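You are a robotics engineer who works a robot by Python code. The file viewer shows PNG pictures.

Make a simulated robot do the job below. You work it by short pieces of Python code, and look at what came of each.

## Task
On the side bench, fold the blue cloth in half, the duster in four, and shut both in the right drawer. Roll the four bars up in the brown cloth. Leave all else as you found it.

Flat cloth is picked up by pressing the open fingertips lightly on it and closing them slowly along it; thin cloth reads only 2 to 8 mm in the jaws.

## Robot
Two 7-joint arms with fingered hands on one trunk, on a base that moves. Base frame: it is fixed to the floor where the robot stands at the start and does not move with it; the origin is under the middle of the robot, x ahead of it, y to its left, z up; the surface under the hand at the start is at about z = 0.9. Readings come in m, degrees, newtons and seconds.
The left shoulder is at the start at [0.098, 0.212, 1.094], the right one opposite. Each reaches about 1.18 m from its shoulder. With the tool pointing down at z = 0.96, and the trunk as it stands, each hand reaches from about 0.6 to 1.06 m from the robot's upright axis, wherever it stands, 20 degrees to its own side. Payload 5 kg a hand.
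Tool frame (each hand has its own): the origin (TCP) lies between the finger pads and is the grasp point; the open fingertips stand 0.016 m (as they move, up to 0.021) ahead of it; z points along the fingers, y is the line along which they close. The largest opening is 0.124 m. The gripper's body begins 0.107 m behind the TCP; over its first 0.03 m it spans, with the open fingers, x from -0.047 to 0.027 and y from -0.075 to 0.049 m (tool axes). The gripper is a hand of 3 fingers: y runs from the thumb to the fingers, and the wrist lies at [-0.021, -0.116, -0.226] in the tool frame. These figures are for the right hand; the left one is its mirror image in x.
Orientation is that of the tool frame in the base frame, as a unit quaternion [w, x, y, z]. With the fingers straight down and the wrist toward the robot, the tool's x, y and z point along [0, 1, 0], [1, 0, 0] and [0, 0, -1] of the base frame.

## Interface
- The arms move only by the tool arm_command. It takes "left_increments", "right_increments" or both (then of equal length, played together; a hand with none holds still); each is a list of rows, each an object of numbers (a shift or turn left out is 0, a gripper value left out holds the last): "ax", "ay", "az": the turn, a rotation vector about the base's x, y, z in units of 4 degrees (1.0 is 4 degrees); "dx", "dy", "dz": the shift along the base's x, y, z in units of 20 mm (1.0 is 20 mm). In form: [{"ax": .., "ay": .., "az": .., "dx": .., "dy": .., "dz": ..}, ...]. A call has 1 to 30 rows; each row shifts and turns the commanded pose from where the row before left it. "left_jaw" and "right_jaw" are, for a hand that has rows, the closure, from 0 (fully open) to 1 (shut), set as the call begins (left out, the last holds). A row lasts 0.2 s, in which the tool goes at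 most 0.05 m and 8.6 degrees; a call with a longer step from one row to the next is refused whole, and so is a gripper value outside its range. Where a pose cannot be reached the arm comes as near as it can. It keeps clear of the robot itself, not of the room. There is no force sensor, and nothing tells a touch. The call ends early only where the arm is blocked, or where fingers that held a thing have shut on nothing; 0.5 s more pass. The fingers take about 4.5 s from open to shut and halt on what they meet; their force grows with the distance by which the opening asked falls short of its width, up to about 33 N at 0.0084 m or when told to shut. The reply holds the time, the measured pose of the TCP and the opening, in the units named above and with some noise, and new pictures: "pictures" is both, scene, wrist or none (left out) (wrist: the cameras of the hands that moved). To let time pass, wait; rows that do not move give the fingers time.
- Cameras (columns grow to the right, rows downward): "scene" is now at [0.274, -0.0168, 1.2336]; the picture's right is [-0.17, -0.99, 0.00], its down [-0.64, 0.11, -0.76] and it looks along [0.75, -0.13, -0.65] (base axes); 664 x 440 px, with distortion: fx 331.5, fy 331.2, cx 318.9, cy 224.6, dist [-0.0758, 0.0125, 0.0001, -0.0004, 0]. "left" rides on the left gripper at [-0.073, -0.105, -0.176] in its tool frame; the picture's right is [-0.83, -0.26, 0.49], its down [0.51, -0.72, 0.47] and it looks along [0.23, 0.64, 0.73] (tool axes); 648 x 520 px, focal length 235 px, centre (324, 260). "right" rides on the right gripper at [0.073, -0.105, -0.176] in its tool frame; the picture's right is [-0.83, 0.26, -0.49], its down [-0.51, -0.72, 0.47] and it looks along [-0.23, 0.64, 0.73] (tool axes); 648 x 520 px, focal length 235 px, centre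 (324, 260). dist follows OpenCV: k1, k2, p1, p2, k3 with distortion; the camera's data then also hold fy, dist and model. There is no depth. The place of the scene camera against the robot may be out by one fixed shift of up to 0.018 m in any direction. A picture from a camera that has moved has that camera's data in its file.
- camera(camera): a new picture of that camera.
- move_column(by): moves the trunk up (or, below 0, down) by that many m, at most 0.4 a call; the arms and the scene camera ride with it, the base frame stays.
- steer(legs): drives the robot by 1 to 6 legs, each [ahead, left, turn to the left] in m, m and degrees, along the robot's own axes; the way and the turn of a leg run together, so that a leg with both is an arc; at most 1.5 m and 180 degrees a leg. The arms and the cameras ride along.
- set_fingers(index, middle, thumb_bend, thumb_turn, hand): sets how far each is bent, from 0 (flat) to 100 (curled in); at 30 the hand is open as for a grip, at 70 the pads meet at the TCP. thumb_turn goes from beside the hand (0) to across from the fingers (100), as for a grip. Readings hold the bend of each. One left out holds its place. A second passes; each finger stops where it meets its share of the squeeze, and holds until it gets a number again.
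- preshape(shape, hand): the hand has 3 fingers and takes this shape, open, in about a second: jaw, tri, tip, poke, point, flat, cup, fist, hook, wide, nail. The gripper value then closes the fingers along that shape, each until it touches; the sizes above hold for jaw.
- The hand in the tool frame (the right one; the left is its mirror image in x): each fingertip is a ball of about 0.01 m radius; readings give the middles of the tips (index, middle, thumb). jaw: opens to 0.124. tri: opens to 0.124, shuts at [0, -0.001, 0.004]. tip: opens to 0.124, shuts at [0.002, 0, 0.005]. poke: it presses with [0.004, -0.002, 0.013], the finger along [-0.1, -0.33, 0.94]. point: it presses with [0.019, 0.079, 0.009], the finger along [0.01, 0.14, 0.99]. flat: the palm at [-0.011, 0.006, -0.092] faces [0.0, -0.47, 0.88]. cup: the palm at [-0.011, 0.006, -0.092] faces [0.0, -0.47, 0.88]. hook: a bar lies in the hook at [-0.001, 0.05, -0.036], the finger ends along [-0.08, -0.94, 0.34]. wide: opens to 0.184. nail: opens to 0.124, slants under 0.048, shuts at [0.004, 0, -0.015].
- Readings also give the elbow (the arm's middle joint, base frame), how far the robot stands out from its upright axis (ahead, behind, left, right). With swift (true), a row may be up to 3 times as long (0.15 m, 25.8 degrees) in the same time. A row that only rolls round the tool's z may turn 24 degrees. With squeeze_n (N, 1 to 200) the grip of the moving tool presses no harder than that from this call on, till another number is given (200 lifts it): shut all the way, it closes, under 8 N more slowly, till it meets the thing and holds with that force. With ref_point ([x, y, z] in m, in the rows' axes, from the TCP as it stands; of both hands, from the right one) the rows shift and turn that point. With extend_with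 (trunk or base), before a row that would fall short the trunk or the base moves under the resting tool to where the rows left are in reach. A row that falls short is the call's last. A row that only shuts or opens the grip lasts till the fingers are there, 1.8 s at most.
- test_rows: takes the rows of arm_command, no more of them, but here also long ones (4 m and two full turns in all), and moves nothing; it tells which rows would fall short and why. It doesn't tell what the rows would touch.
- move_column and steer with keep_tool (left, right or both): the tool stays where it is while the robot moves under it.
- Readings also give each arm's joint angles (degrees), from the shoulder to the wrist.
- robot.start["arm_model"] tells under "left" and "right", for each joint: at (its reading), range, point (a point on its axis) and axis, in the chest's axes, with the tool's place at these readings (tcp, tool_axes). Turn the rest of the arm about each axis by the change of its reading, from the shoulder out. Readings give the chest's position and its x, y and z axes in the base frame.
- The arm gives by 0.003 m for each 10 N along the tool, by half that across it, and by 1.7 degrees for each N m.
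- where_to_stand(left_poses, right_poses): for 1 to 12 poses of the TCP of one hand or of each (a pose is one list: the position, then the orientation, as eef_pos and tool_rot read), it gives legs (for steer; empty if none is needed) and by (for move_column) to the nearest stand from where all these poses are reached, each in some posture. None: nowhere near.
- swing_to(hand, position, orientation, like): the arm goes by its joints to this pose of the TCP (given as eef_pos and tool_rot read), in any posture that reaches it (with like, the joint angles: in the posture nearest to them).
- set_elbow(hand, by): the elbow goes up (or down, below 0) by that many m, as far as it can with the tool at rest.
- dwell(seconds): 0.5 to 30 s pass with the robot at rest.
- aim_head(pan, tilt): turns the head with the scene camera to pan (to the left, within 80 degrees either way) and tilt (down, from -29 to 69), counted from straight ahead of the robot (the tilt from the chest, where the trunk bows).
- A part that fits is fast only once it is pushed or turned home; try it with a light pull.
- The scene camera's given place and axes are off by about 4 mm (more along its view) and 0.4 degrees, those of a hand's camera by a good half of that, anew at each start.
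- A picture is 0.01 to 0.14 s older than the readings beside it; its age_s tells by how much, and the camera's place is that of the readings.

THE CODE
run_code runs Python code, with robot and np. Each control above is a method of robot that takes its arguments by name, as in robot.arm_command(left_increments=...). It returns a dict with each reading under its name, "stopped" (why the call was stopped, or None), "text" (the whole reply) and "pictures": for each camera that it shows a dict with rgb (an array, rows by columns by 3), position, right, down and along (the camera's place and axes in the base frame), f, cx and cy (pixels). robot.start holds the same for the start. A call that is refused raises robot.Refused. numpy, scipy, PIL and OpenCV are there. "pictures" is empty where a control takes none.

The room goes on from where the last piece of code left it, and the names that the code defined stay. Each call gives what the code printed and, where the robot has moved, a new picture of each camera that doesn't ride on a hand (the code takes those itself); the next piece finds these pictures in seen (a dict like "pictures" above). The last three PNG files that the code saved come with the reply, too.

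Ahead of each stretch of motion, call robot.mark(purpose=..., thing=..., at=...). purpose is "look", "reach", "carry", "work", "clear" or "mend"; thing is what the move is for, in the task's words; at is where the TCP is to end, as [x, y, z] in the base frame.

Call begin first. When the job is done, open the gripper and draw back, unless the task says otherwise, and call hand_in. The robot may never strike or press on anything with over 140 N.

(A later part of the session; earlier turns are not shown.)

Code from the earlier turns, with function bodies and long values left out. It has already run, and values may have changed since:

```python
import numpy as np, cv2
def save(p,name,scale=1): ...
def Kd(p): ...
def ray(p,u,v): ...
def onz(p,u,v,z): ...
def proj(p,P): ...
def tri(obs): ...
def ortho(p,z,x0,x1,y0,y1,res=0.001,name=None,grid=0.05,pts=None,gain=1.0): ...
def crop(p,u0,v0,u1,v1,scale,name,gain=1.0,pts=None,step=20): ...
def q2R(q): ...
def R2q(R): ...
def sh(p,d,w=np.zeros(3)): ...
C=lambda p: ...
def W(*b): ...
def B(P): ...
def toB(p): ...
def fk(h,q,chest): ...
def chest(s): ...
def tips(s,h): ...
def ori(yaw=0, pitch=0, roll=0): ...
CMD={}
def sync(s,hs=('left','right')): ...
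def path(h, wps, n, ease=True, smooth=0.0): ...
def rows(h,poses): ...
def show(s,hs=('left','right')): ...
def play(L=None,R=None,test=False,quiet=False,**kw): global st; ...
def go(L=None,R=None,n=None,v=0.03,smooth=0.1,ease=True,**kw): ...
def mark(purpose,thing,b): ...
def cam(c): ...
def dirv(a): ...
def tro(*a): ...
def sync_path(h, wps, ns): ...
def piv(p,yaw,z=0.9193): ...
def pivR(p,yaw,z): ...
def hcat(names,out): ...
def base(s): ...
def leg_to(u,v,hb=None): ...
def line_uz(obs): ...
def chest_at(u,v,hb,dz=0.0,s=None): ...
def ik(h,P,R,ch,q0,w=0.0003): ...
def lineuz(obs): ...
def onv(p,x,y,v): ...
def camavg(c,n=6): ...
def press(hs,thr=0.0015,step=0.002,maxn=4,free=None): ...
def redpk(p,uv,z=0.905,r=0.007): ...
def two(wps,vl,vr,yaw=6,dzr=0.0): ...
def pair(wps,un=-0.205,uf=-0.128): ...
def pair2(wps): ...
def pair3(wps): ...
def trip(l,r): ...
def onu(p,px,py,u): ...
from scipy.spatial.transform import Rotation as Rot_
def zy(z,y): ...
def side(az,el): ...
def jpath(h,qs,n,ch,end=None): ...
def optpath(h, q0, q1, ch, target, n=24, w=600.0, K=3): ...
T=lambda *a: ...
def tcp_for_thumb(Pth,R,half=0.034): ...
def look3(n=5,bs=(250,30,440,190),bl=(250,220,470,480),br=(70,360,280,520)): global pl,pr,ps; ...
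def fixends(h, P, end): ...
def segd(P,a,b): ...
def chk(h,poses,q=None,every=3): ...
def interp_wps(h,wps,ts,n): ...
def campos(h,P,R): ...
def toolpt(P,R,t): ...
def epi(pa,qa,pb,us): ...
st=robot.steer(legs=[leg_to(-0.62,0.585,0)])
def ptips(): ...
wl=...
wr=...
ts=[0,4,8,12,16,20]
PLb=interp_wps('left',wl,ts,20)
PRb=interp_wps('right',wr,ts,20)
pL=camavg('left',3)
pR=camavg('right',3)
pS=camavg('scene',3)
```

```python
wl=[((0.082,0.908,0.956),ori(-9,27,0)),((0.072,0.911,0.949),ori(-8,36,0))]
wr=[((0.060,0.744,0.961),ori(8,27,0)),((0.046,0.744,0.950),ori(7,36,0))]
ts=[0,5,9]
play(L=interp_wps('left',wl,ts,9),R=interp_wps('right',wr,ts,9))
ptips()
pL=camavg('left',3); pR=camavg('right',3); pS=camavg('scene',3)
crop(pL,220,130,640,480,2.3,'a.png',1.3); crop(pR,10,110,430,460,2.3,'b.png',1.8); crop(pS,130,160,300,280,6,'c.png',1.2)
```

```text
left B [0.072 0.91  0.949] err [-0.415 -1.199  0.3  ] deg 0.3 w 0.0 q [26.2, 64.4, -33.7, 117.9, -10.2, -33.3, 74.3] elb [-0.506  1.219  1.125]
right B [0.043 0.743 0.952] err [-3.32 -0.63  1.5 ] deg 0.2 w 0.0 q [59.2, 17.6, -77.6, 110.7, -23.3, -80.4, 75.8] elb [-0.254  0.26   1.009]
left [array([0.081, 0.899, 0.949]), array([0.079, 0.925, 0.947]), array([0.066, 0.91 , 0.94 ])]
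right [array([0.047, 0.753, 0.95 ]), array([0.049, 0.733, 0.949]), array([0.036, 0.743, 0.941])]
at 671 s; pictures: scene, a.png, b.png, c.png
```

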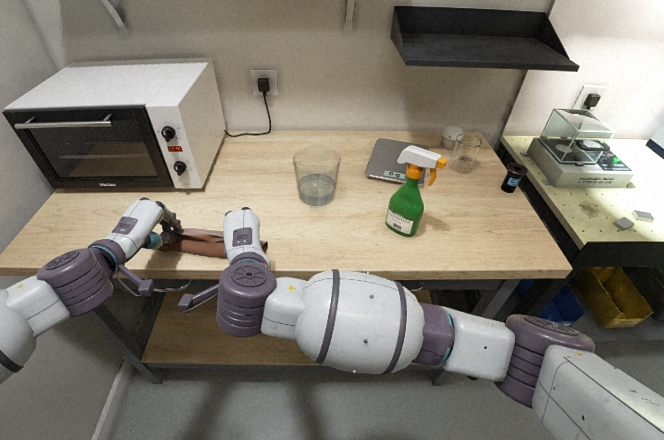

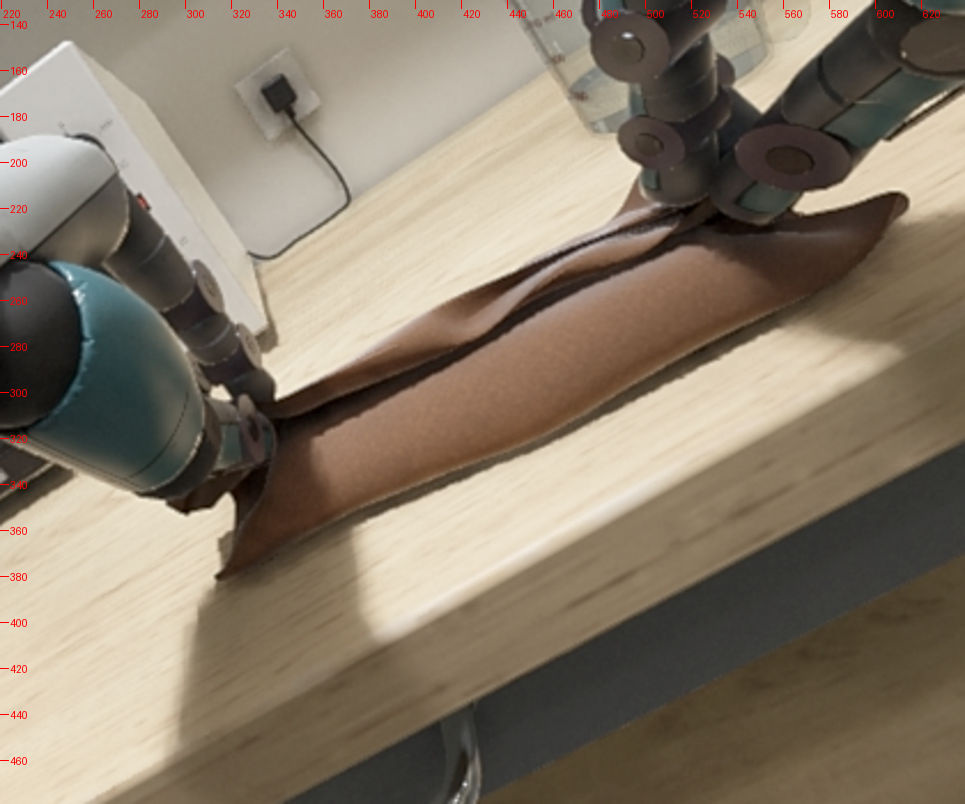

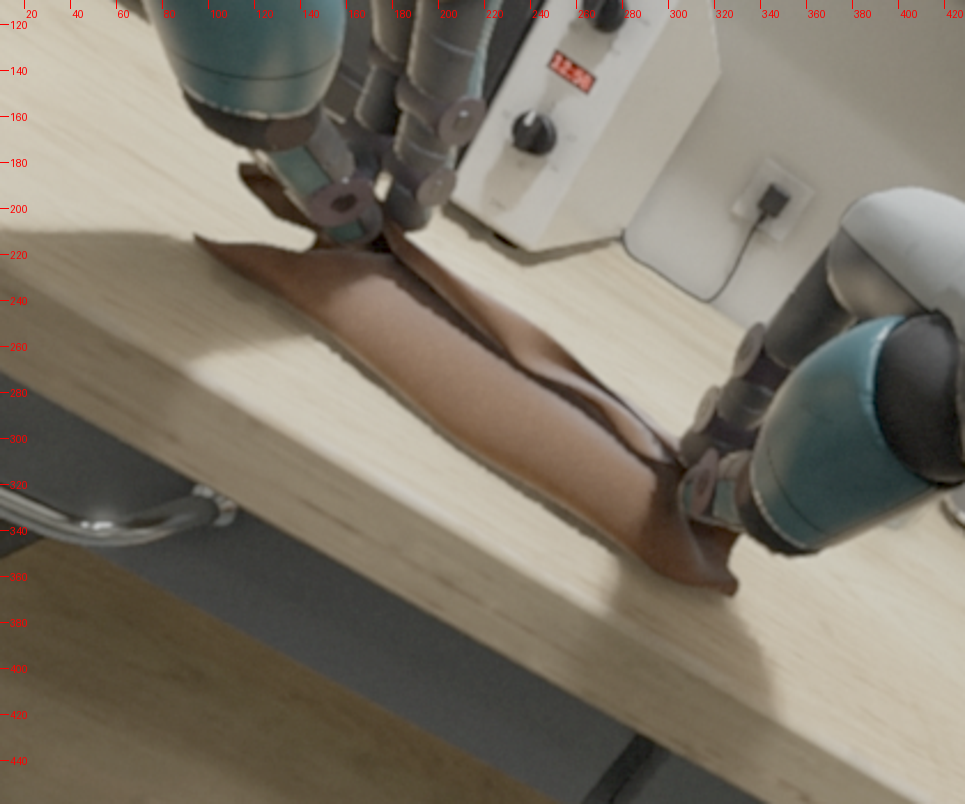

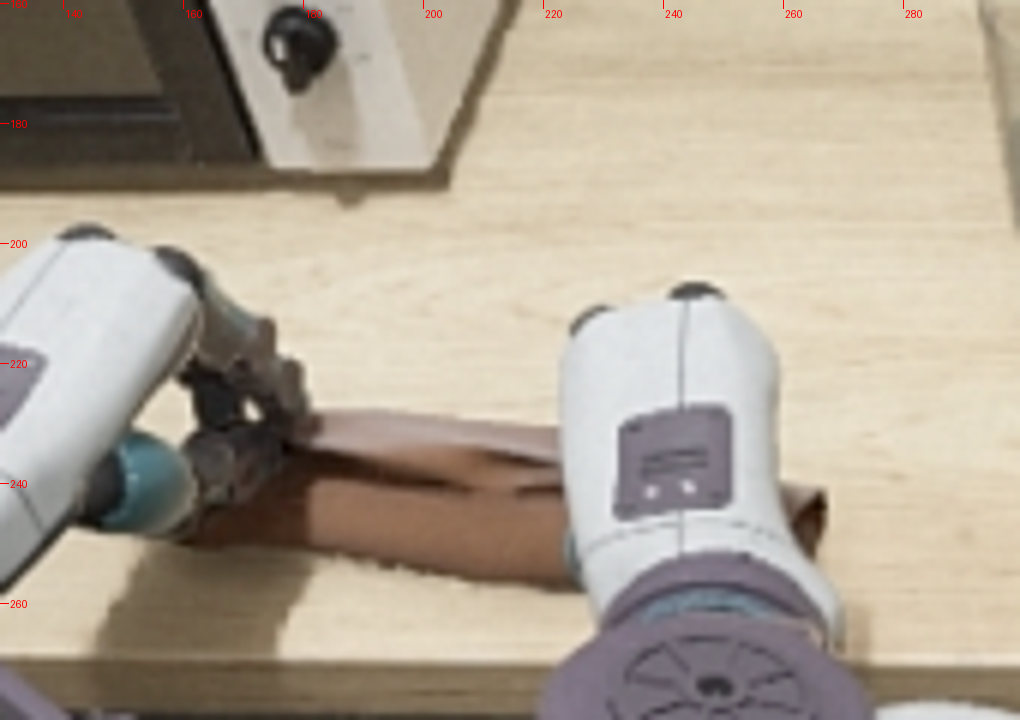

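```python
pS=camavg('scene',8)
print(pS['position'],pL['position'],pR['position'])
ortho(pS,0.94,-0.02,0.16,0.68,1.0,0.00035,'a.png',grid=0.02,gain=1.2)
crop(pL,300,180,560,350,4,'b.png',1.5); crop(pR,110,170,350,350,4,'c.png',2.0)
```

```text
[-0.438  0.583  1.477] [-0.126  0.864  1.03 ] [-0.153  0.792  1.032]
at 671 s; pictures: a.png, b.png, c.png
```

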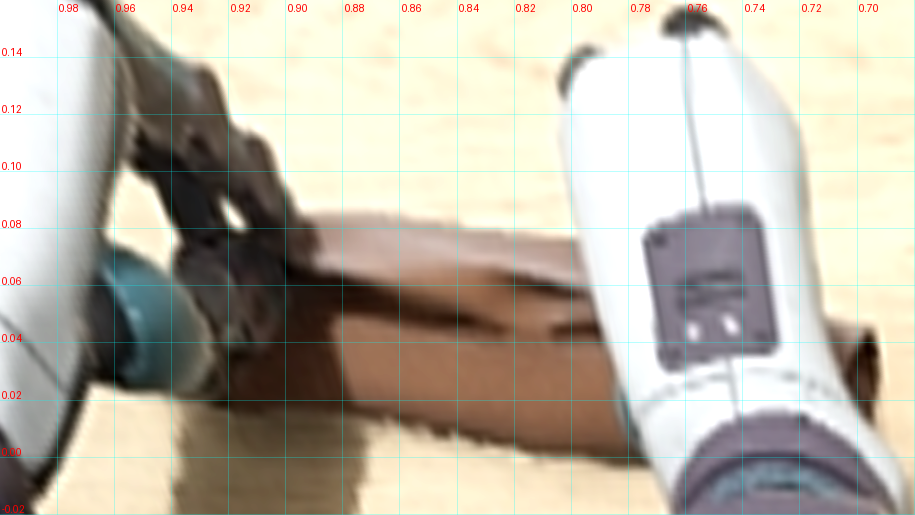

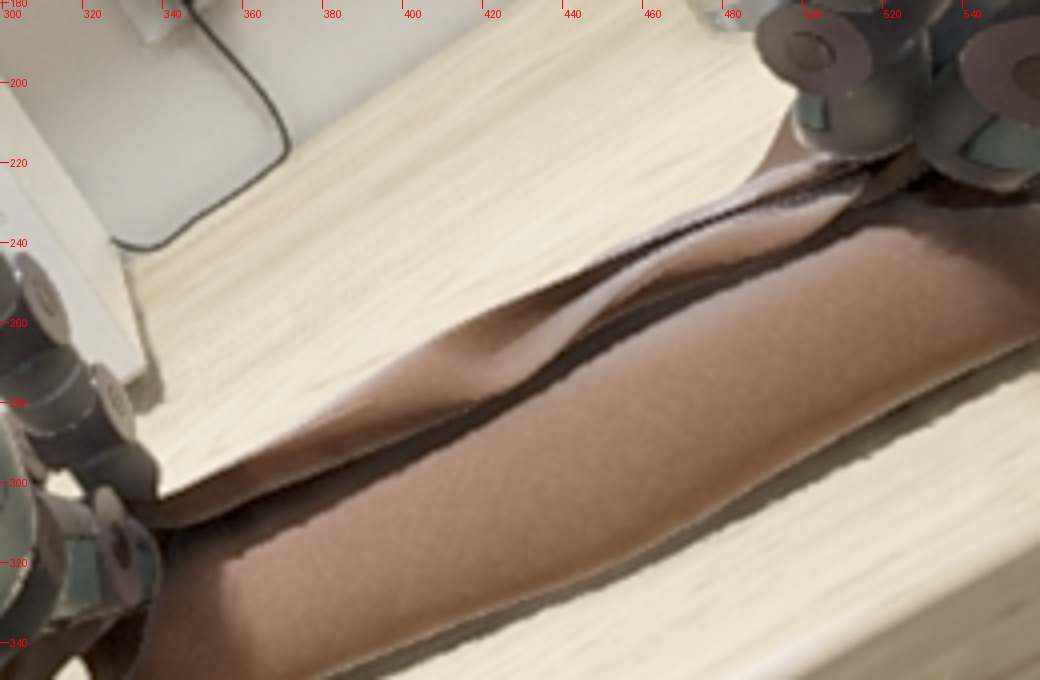

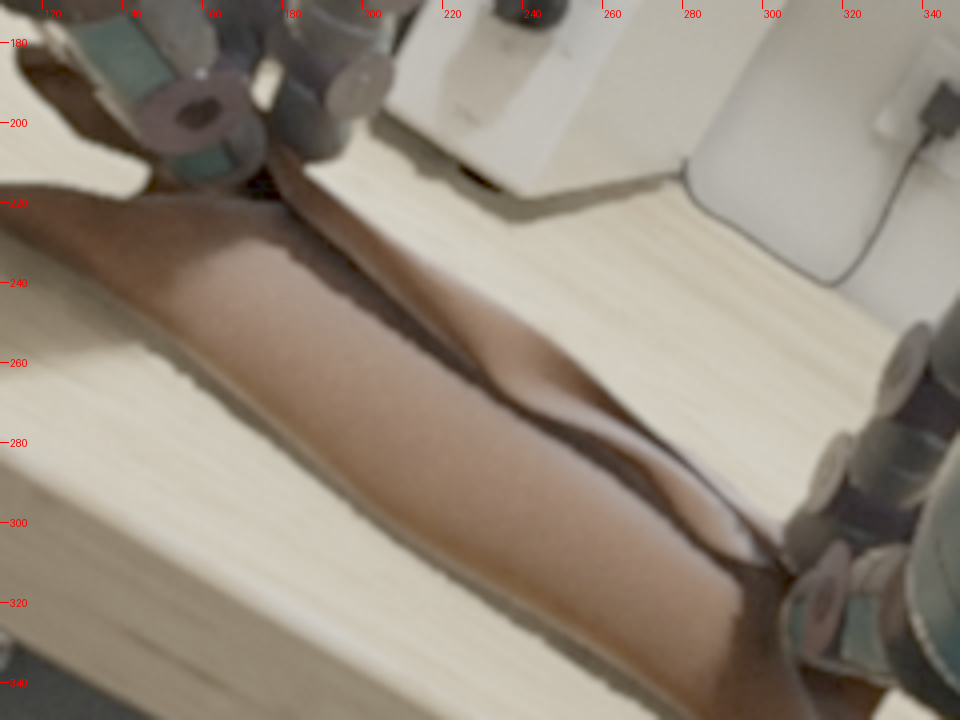

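```python
mark('work','brown cloth',(-0.009,0.746,0.923))
wr=[((0.033,0.745,0.943),ori(6,28,0)),((0.009,0.746,0.937),ori(5,20,0)),((-0.009,0.746,0.923),ori(5,20,0))]
PR=interp_wps('right',wr,[0,4,8,12],12)
play(R=PR,right_jaw=0.68)
ptips()
pL=camavg('left',3); pR=camavg('right',3); pS=camavg('scene',4)
crop(pL,270,130,648,400,2.7,'a.png',1.3); crop(pR,60,110,400,380,3,'b.png',1.8); crop(pS,130,170,300,290,6,'c.png',1.2)
```

```text
right B [-0.012  0.745  0.924] err [-3.429 -1.181  1.5  ] deg 0.2 w 0.04 q [57.2, 15.1, -74.1, 113.6, -9.2, -90.7, 70.7] elb [-0.26   0.281  0.995]
left [array([0.081, 0.9  , 0.949]), array([0.079, 0.925, 0.948]), array([0.066, 0.911, 0.94 ])]
right [array([0.016, 0.756, 0.929]), array([0.019, 0.731, 0.93 ]), array([-0.04 ,  0.742,  0.91 ])]
at 674 s; pictures: scene, a.png, b.png, c.png
```

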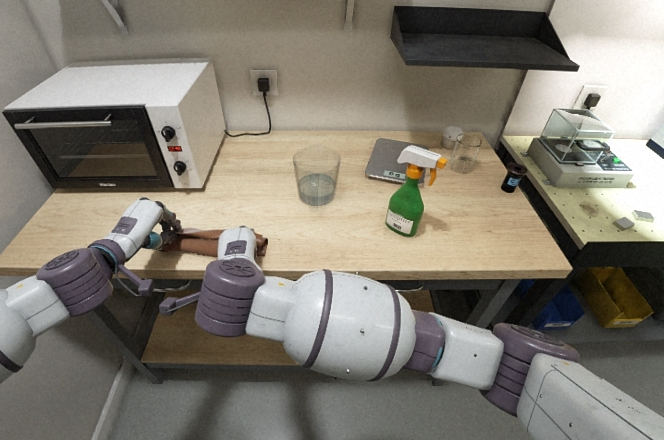

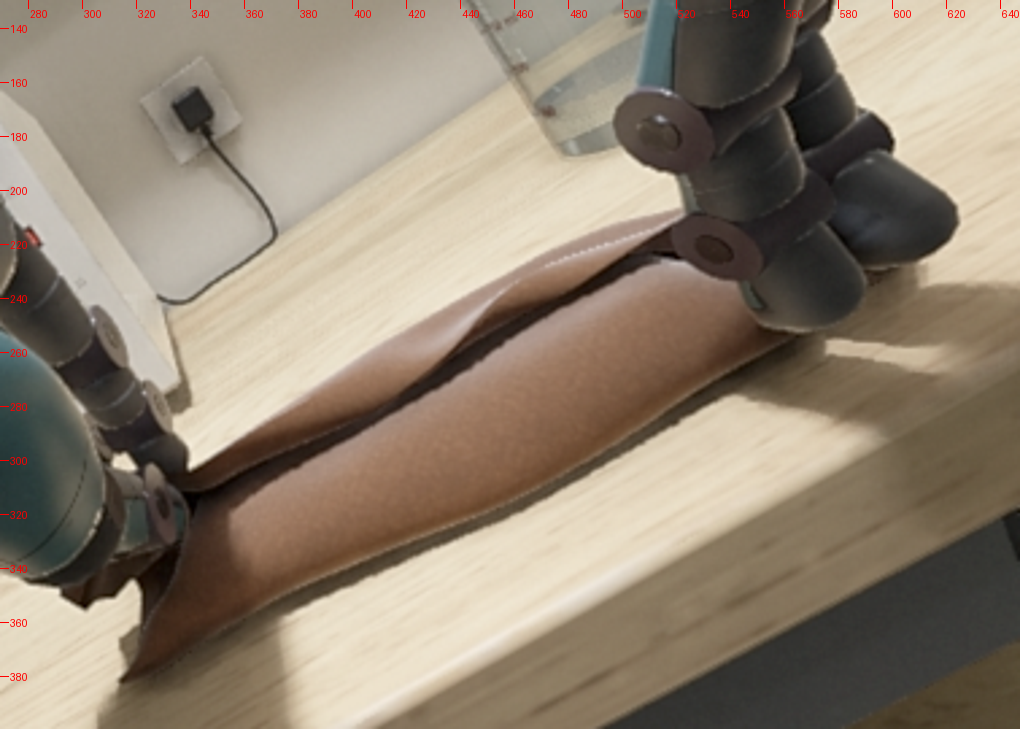

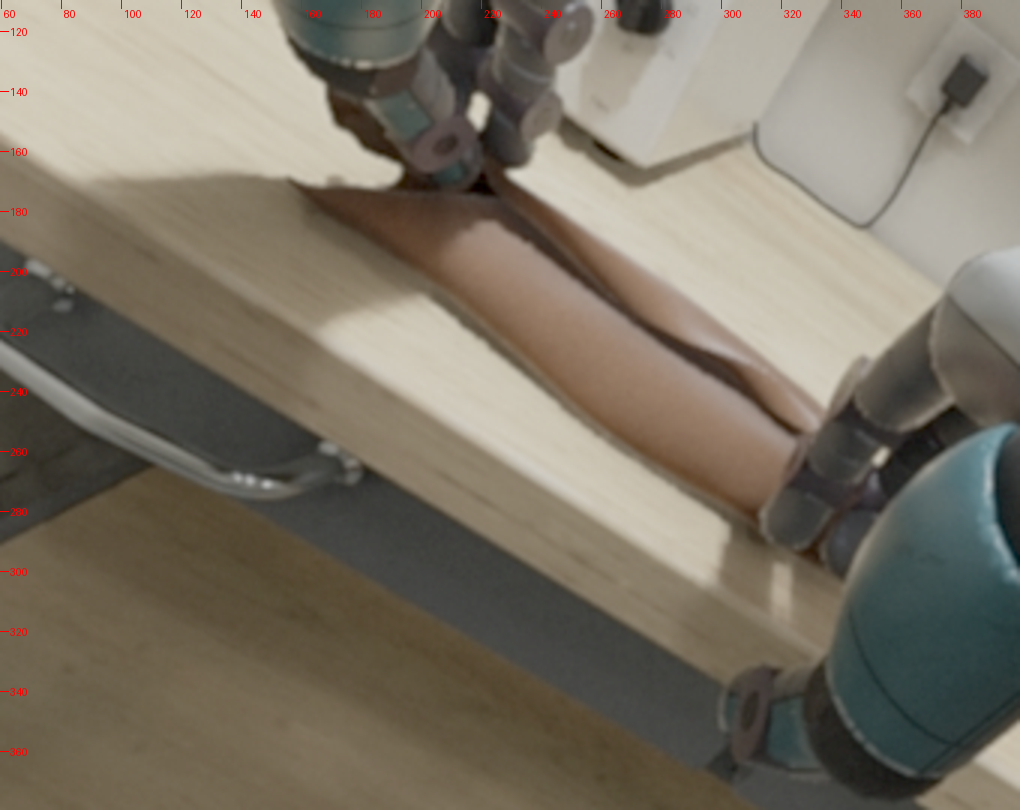

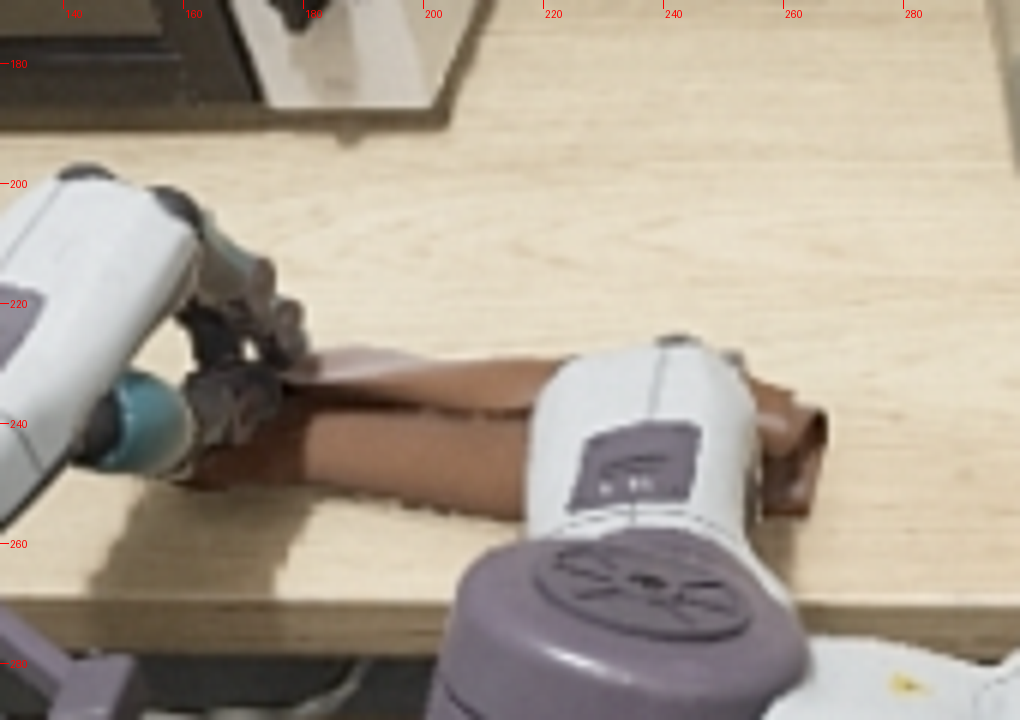

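```python
wr=[((-0.008,0.746,0.965),ori(8,14,0)),((0.045,0.750,0.992),ori(12,-2,2)),((0.105,0.755,0.990),ori(14,-14,4))]
PR=path('right',wr,10,smooth=0.15)
chk('right',PR,every=2)
cL=campos('left',B(CMD['left'][0]),CMD['left'][1])
print([round(float(np.linalg.norm(campos('right',B(p),R)-cL)),3) for p,R in PR])
mark('mend','brown cloth',wr[-1][0])
play(R=PR)
pL=camavg('left',3); pR=camavg('right',4); pS=camavg('scene',4)
print(pR['position'])
ortho(pR,0.93,-0.02,0.20,0.66,1.0,0.00035,'a.png',grid=0.02,gain=1.8)
crop(pL,270,130,648,400,2.7,'b.png',1.3); crop(pS,130,170,300,290,6,'c.png',1.2)
```

```text
r [-0.007  0.746  0.95 ] [ 59.  15. -71. 114.  -2. -92.  67.] 0.0 elb [-0.245  0.285  1.009] wr [-0.176  0.704  1.135] bottle 0.331
r [0.01  0.747 0.974] [ 63.  13. -66. 111.  10. -93.  62.] 0.0 elb [-0.224  0.294  1.029] wr [-0.132  0.7    1.18 ] bottle 0.302
r [0.042 0.75  0.988] [ 66.  11. -61. 104.  22. -94.  55.] 0.0 elb [-0.203  0.311  1.051] wr [-0.064  0.699  1.214] bottle 0.270
r [0.078 0.753 0.991] [ 69.   8. -57.  94.  31. -94.  49.] 0.0 elb [-0.185  0.335  1.073] wr [0.007 0.702 1.23 ] bottle 0.246
r [0.105 0.755 0.99 ] [ 71.   5. -55.  85.  36. -93.  45.] 0.0 elb [-0.172  0.355  1.09 ] wr [0.057 0.705 1.235] bottle 0.233
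[0.087, 0.097, 0.11, 0.125, 0.142, 0.163, 0.184, 0.204, 0.221, 0.235]
right B [0.102 0.754 0.991] err [-3.256 -1.053  1.4  ] deg 0.1 w 0.04 q [71.6, 5.8, -55.6, 85.7, 36.6, -93.7, 45.4] elb [-0.172  0.352  1.09 ]
[0.032 0.799 1.192]
at 677 s; pictures: scene, a.png, b.png, c.png
```

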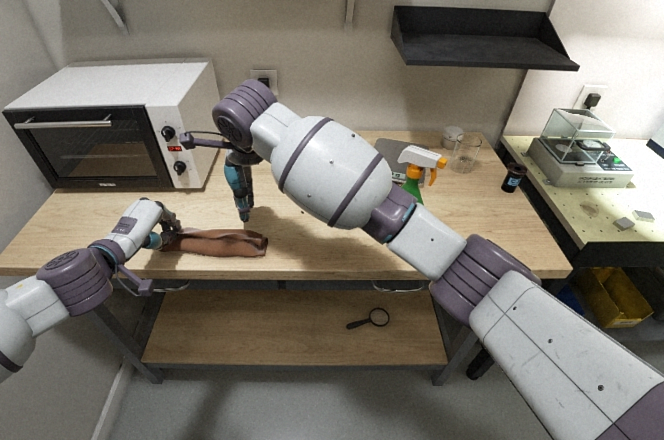

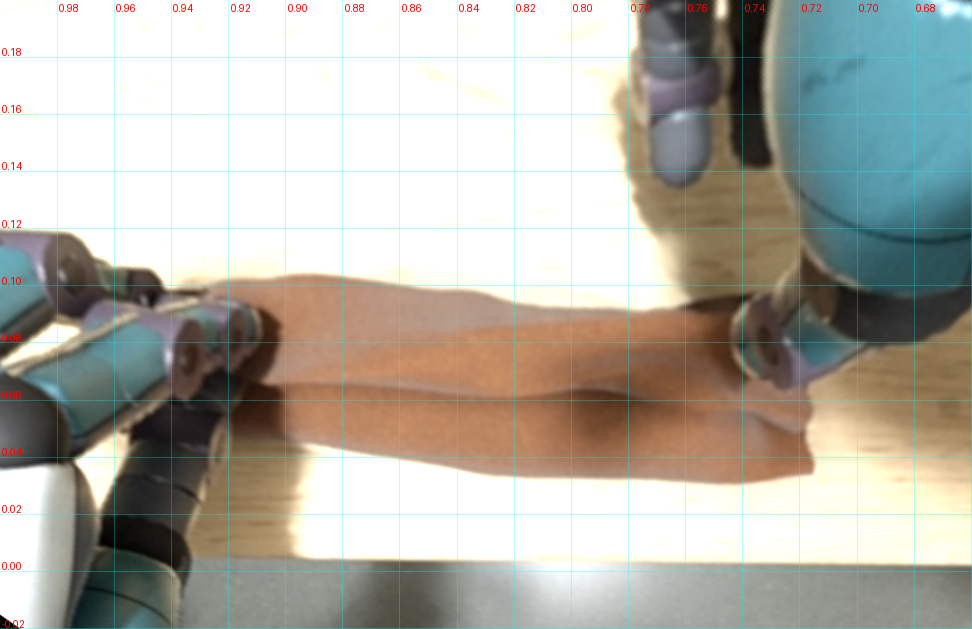

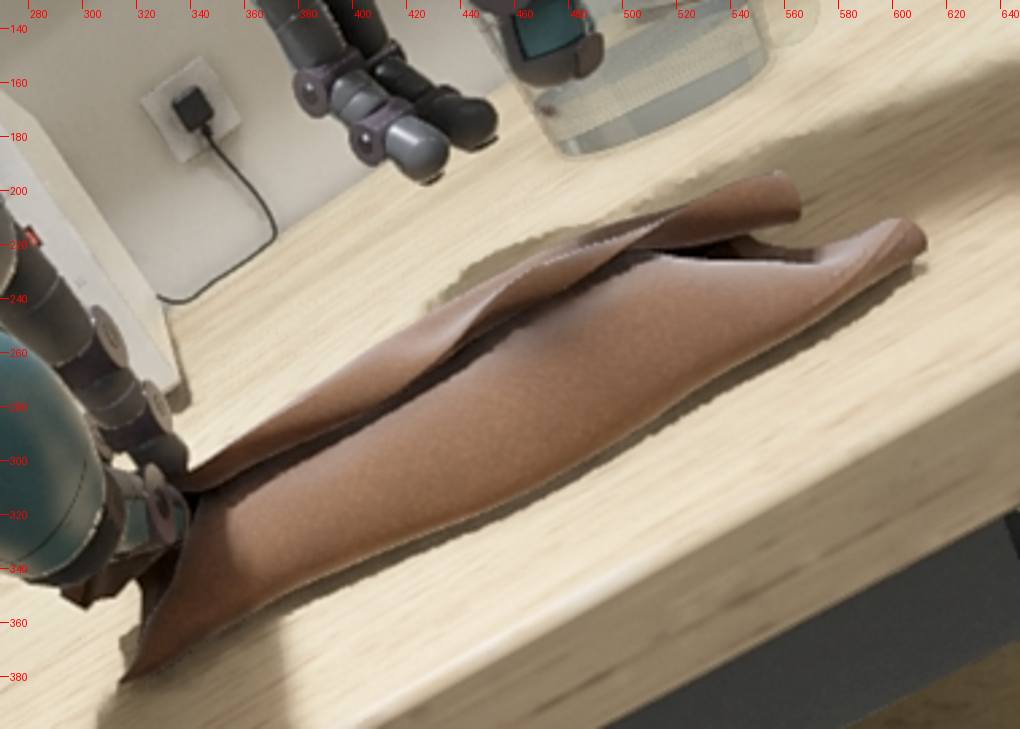

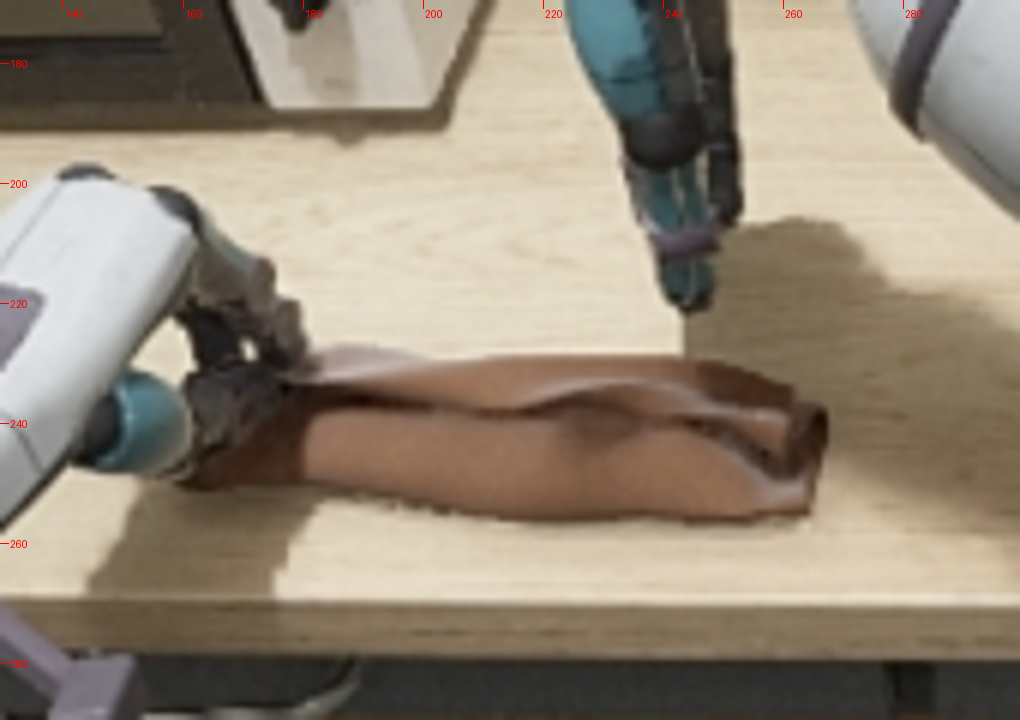

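```python
def tipoff(h):
    R=Rot_.from_quat(np.roll(np.array(st[h+'_tool_rot']),-1)) if h+'_tool_rot' in st else None
    return [R.inv().apply(np.array(t)-np.array(st[h+'_eef_pos'])) for t in tips(st,h)]
print([k for k in st.keys() if k.startswith('right')])
oR=tipoff('right'); print(np.round(oR,4))
def tcp_for(tipB,R,off):  # bench TCP so that the tool-frame point off lands on tipB
    return B(W(*tipB)-R.apply(off))
mid=(oR[0]+oR[1])/2
Rr=ori(-2,-3,0)
p0=tcp_for((0.081,0.790,0.975),Rr,mid)+[0.003,0,0]; p1=tcp_for((0.081,0.790,0.945),Rr,mid)+[0.003,0,-0.0013]
print(p0,p1)
PR=path('right',[(p0,Rr),(p1,Rr)],7,smooth=0.15)
chk('right',PR,every=7)
mark('mend','brown cloth',p1)
play(R=PR)
ptips()
pL=camavg('left',3); pR=camavg('right',4); pS=camavg('scene',4)
ortho(pR,0.93,-0.02,0.20,0.66,1.0,0.00035,'a.png',grid=0.02,gain=1.8)
crop(pL,270,130,648,400,2.7,'b.png',1.3); crop(pS,130,170,300,290,6,'c.png',1.2)
```

```text
['right_eef_pos', 'right_tool_rot', 'right_gripper_width', 'right_shape', 'right_bend', 'right_fingertips', 'right_joint angles', 'right_elbow', "right joints allow a turn about the tool's z of"]
[[ 0.009  0.029  0.005]
 [-0.016  0.03   0.005]
 [-0.    -0.031  0.004]]
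[0.055 0.795 0.982] [0.055 0.795 0.951]
r [0.055 0.795 0.951] [ 67.   3. -64.  93.  16. -99.  67.] 0.0 elb [-0.197  0.38   1.052] wr [-0.05   0.777  1.182] bottle 0.289
right B [0.051 0.793 0.952] err [-3.297 -1.242  1.153] deg 0.2 w 0.04 q [66.7, 3.1, -64.4, 93.7, 16.6, -99.0, 67.3] elb [-0.198  0.377  1.052]
left [array([0.081, 0.9  , 0.949]), array([0.08 , 0.926, 0.948]), array([0.067, 0.911, 0.94 ])]
right [array([0.081, 0.801, 0.945]), array([0.081, 0.776, 0.945]), array([0.02 , 0.794, 0.95 ])]
at 678 s; pictures: scene, a.png, b.png, c.png
```

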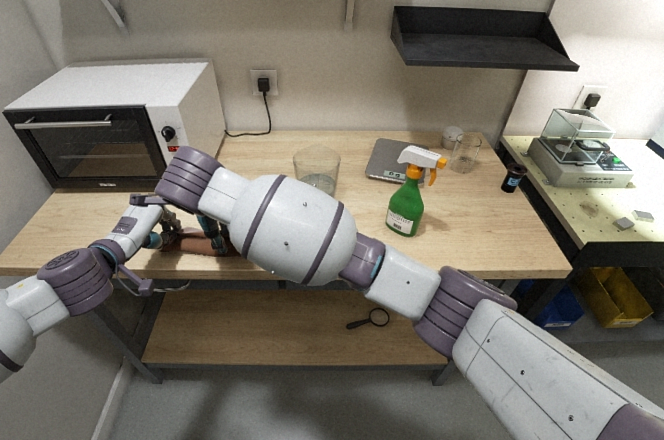

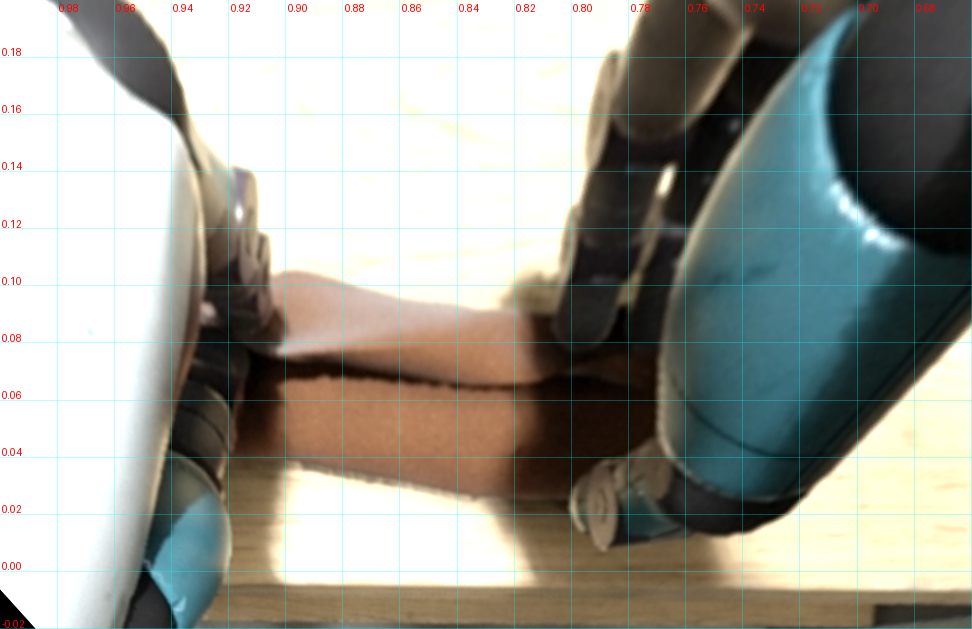

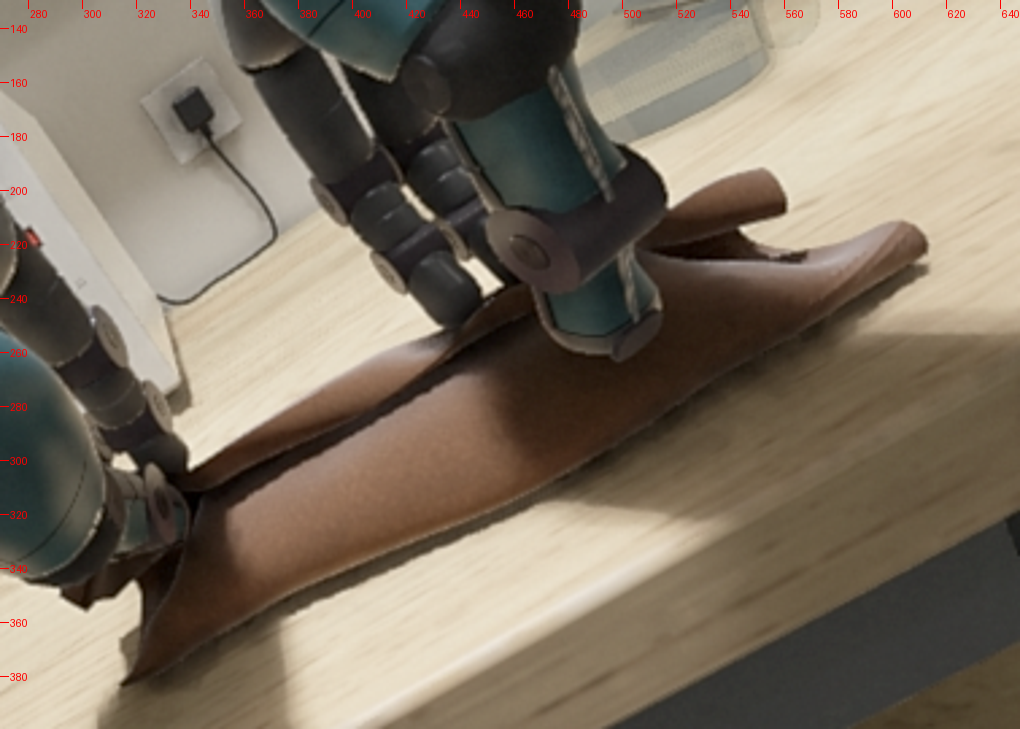

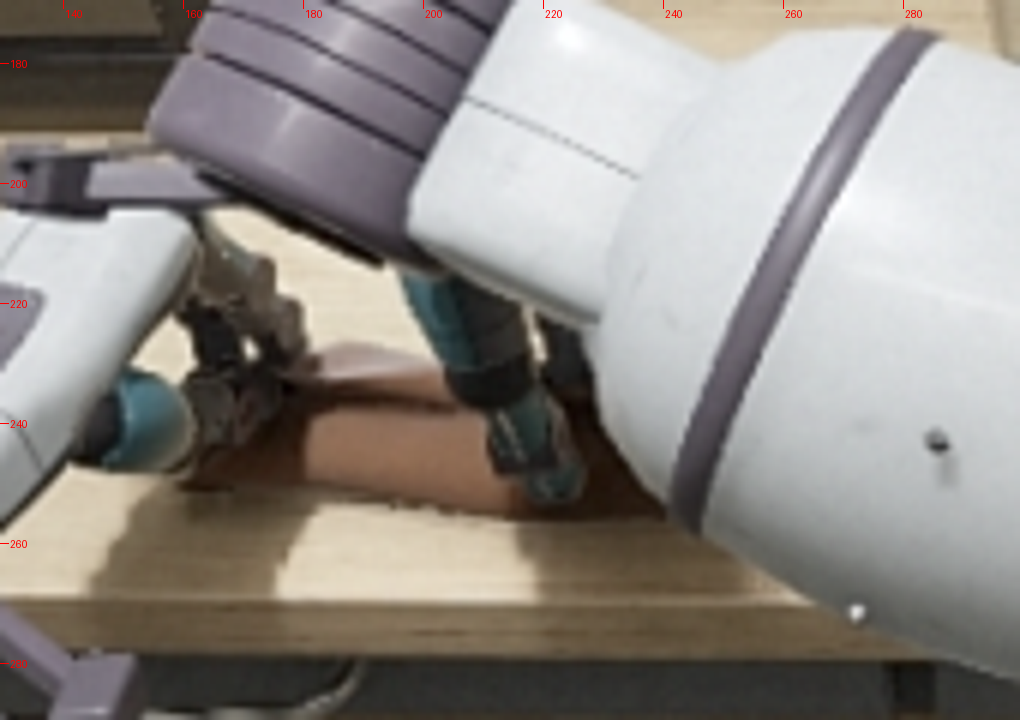

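```python
go(R=[(B(CMD['right'][0])-[0.001,0,0.005],None)],n=2)
press(['right'],free={'right':0.0012},thr=0.001,step=0.002,maxn=3)
ptips(); print(B(CMD['right'][0]))
```

```text
right B [0.051 0.794 0.948] err [-2.626 -1.095  2.253] deg 0.3 w 0.0402 q [66.4, 3.2, -64.6, 93.7, 16.2, -98.6, 67.4] elb [-0.2    0.377  1.05 ]
left [array([0.081, 0.9  , 0.949]), array([0.079, 0.925, 0.948]), array([0.066, 0.911, 0.94 ])]
right [array([0.08 , 0.802, 0.941]), array([0.08 , 0.776, 0.942]), array([0.02 , 0.795, 0.946])]
[0.054 0.795 0.946]
at 679 s; pictures: scene
```

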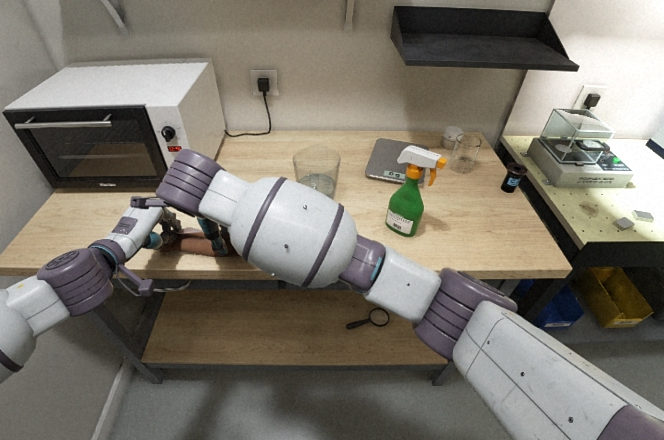

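```python
c=B(CMD['right'][0])
mark('work','brown cloth',c+[-0.028,0.002,-0.001])
play(R=interp_wps('right',[(c+[-0.004,0,-0.0007],Rr),(c+[-0.028,0.002,-0.001],Rr)],[0,1,8],8))
ptips()
pL=camavg('left',3); pR=camavg('right',4); pS=camavg('scene',4)
ortho(pR,0.93,-0.02,0.20,0.66,1.0,0.00035,'a.png',grid=0.02,gain=1.8)
crop(pL,270,130,648,400,2.7,'b.png',1.3); crop(pS,130,170,300,290,6,'c.png',1.2)
```

```text
right B [0.023 0.796 0.948] err [-2.513 -0.702  3.753] deg 0.4 w 0.0389 q [65.4, 3.6, -65.9, 97.4, 15.6, -101.0, 69.5] elb [-0.204  0.374  1.043]
left [array([0.081, 0.9  , 0.949]), array([0.079, 0.925, 0.948]), array([0.066, 0.911, 0.94 ])]
right [array([0.052, 0.804, 0.942]), array([0.053, 0.779, 0.942]), array([-0.008,  0.797,  0.946])]
at 681 s; pictures: scene, a.png, b.png, c.png
```

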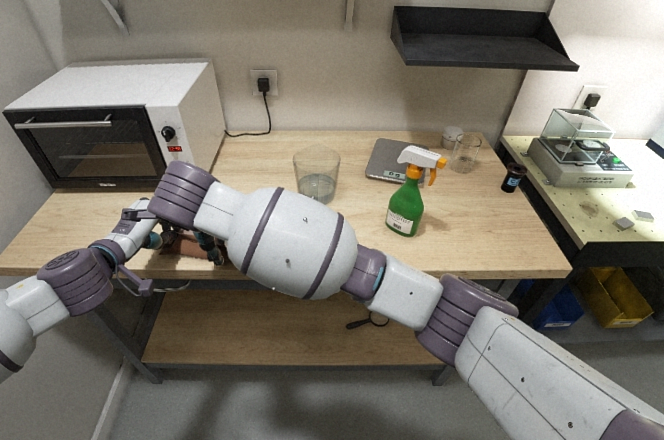

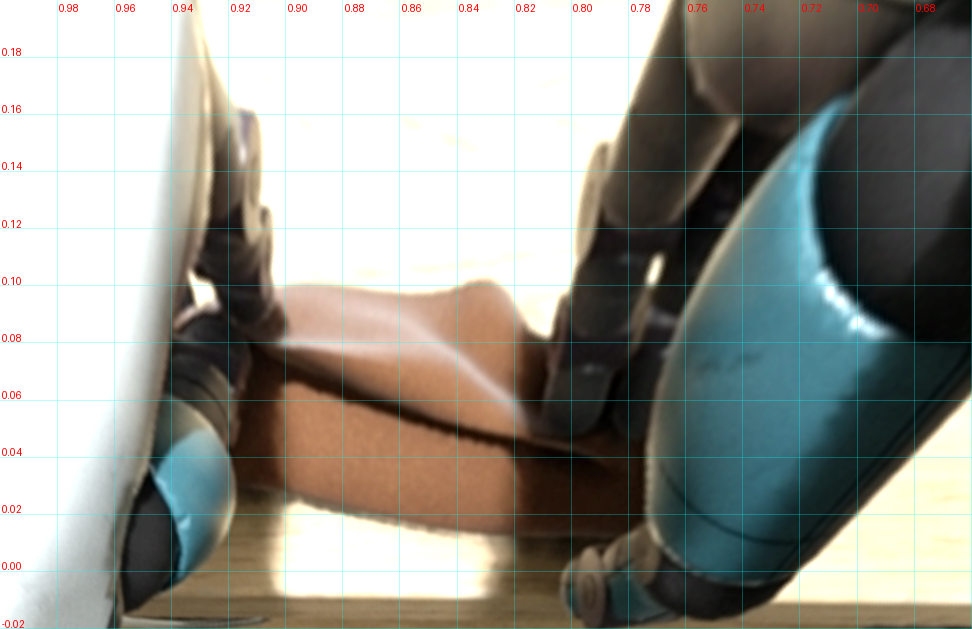

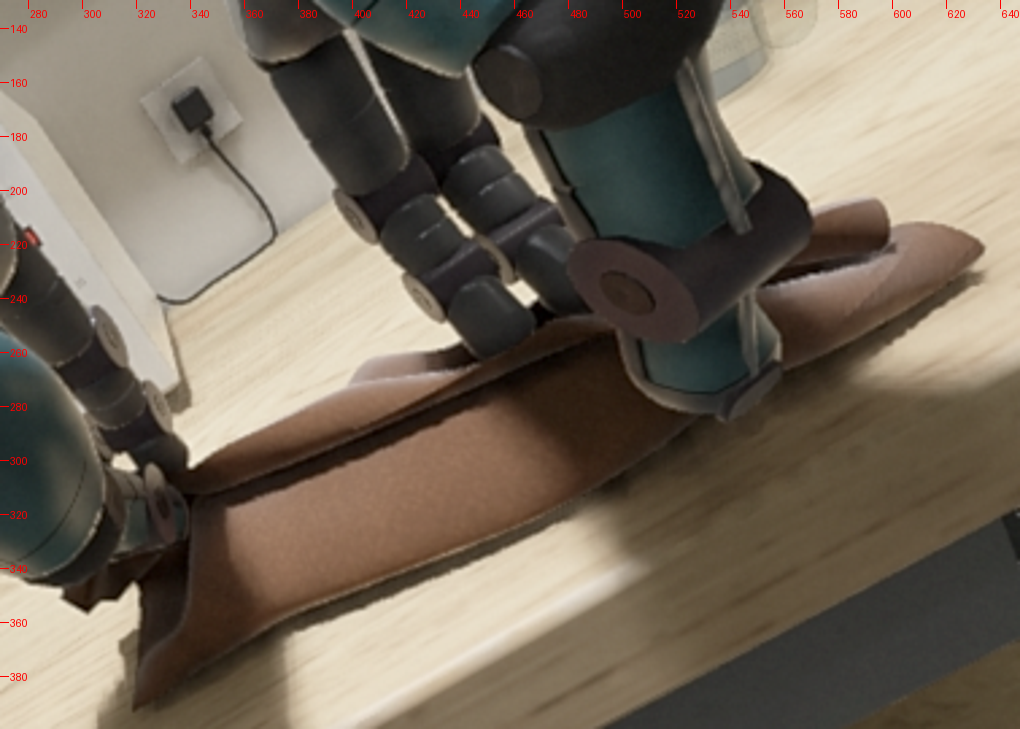

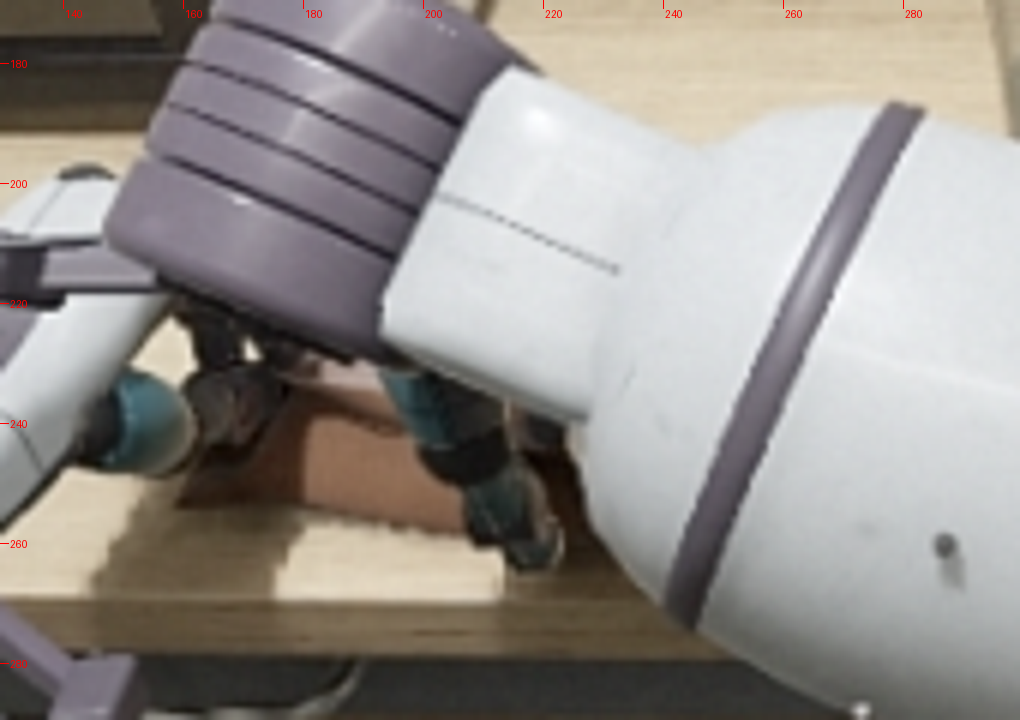

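```python
pL=camavg('left',6); pR=camavg('right',6)
print(pL['position'],pR['position'])
crop(pR,190,200,370,380,5.5,'a.png',2.0,step=10); crop(pL,320,220,500,340,5.5,'b.png',1.6,step=10); save(pR,'c.png',1.5)
```

```text
[-0.125  0.864  1.03 ] [-0.07   0.872  1.129]
at 681 s; pictures: a.png, b.png, c.png
```

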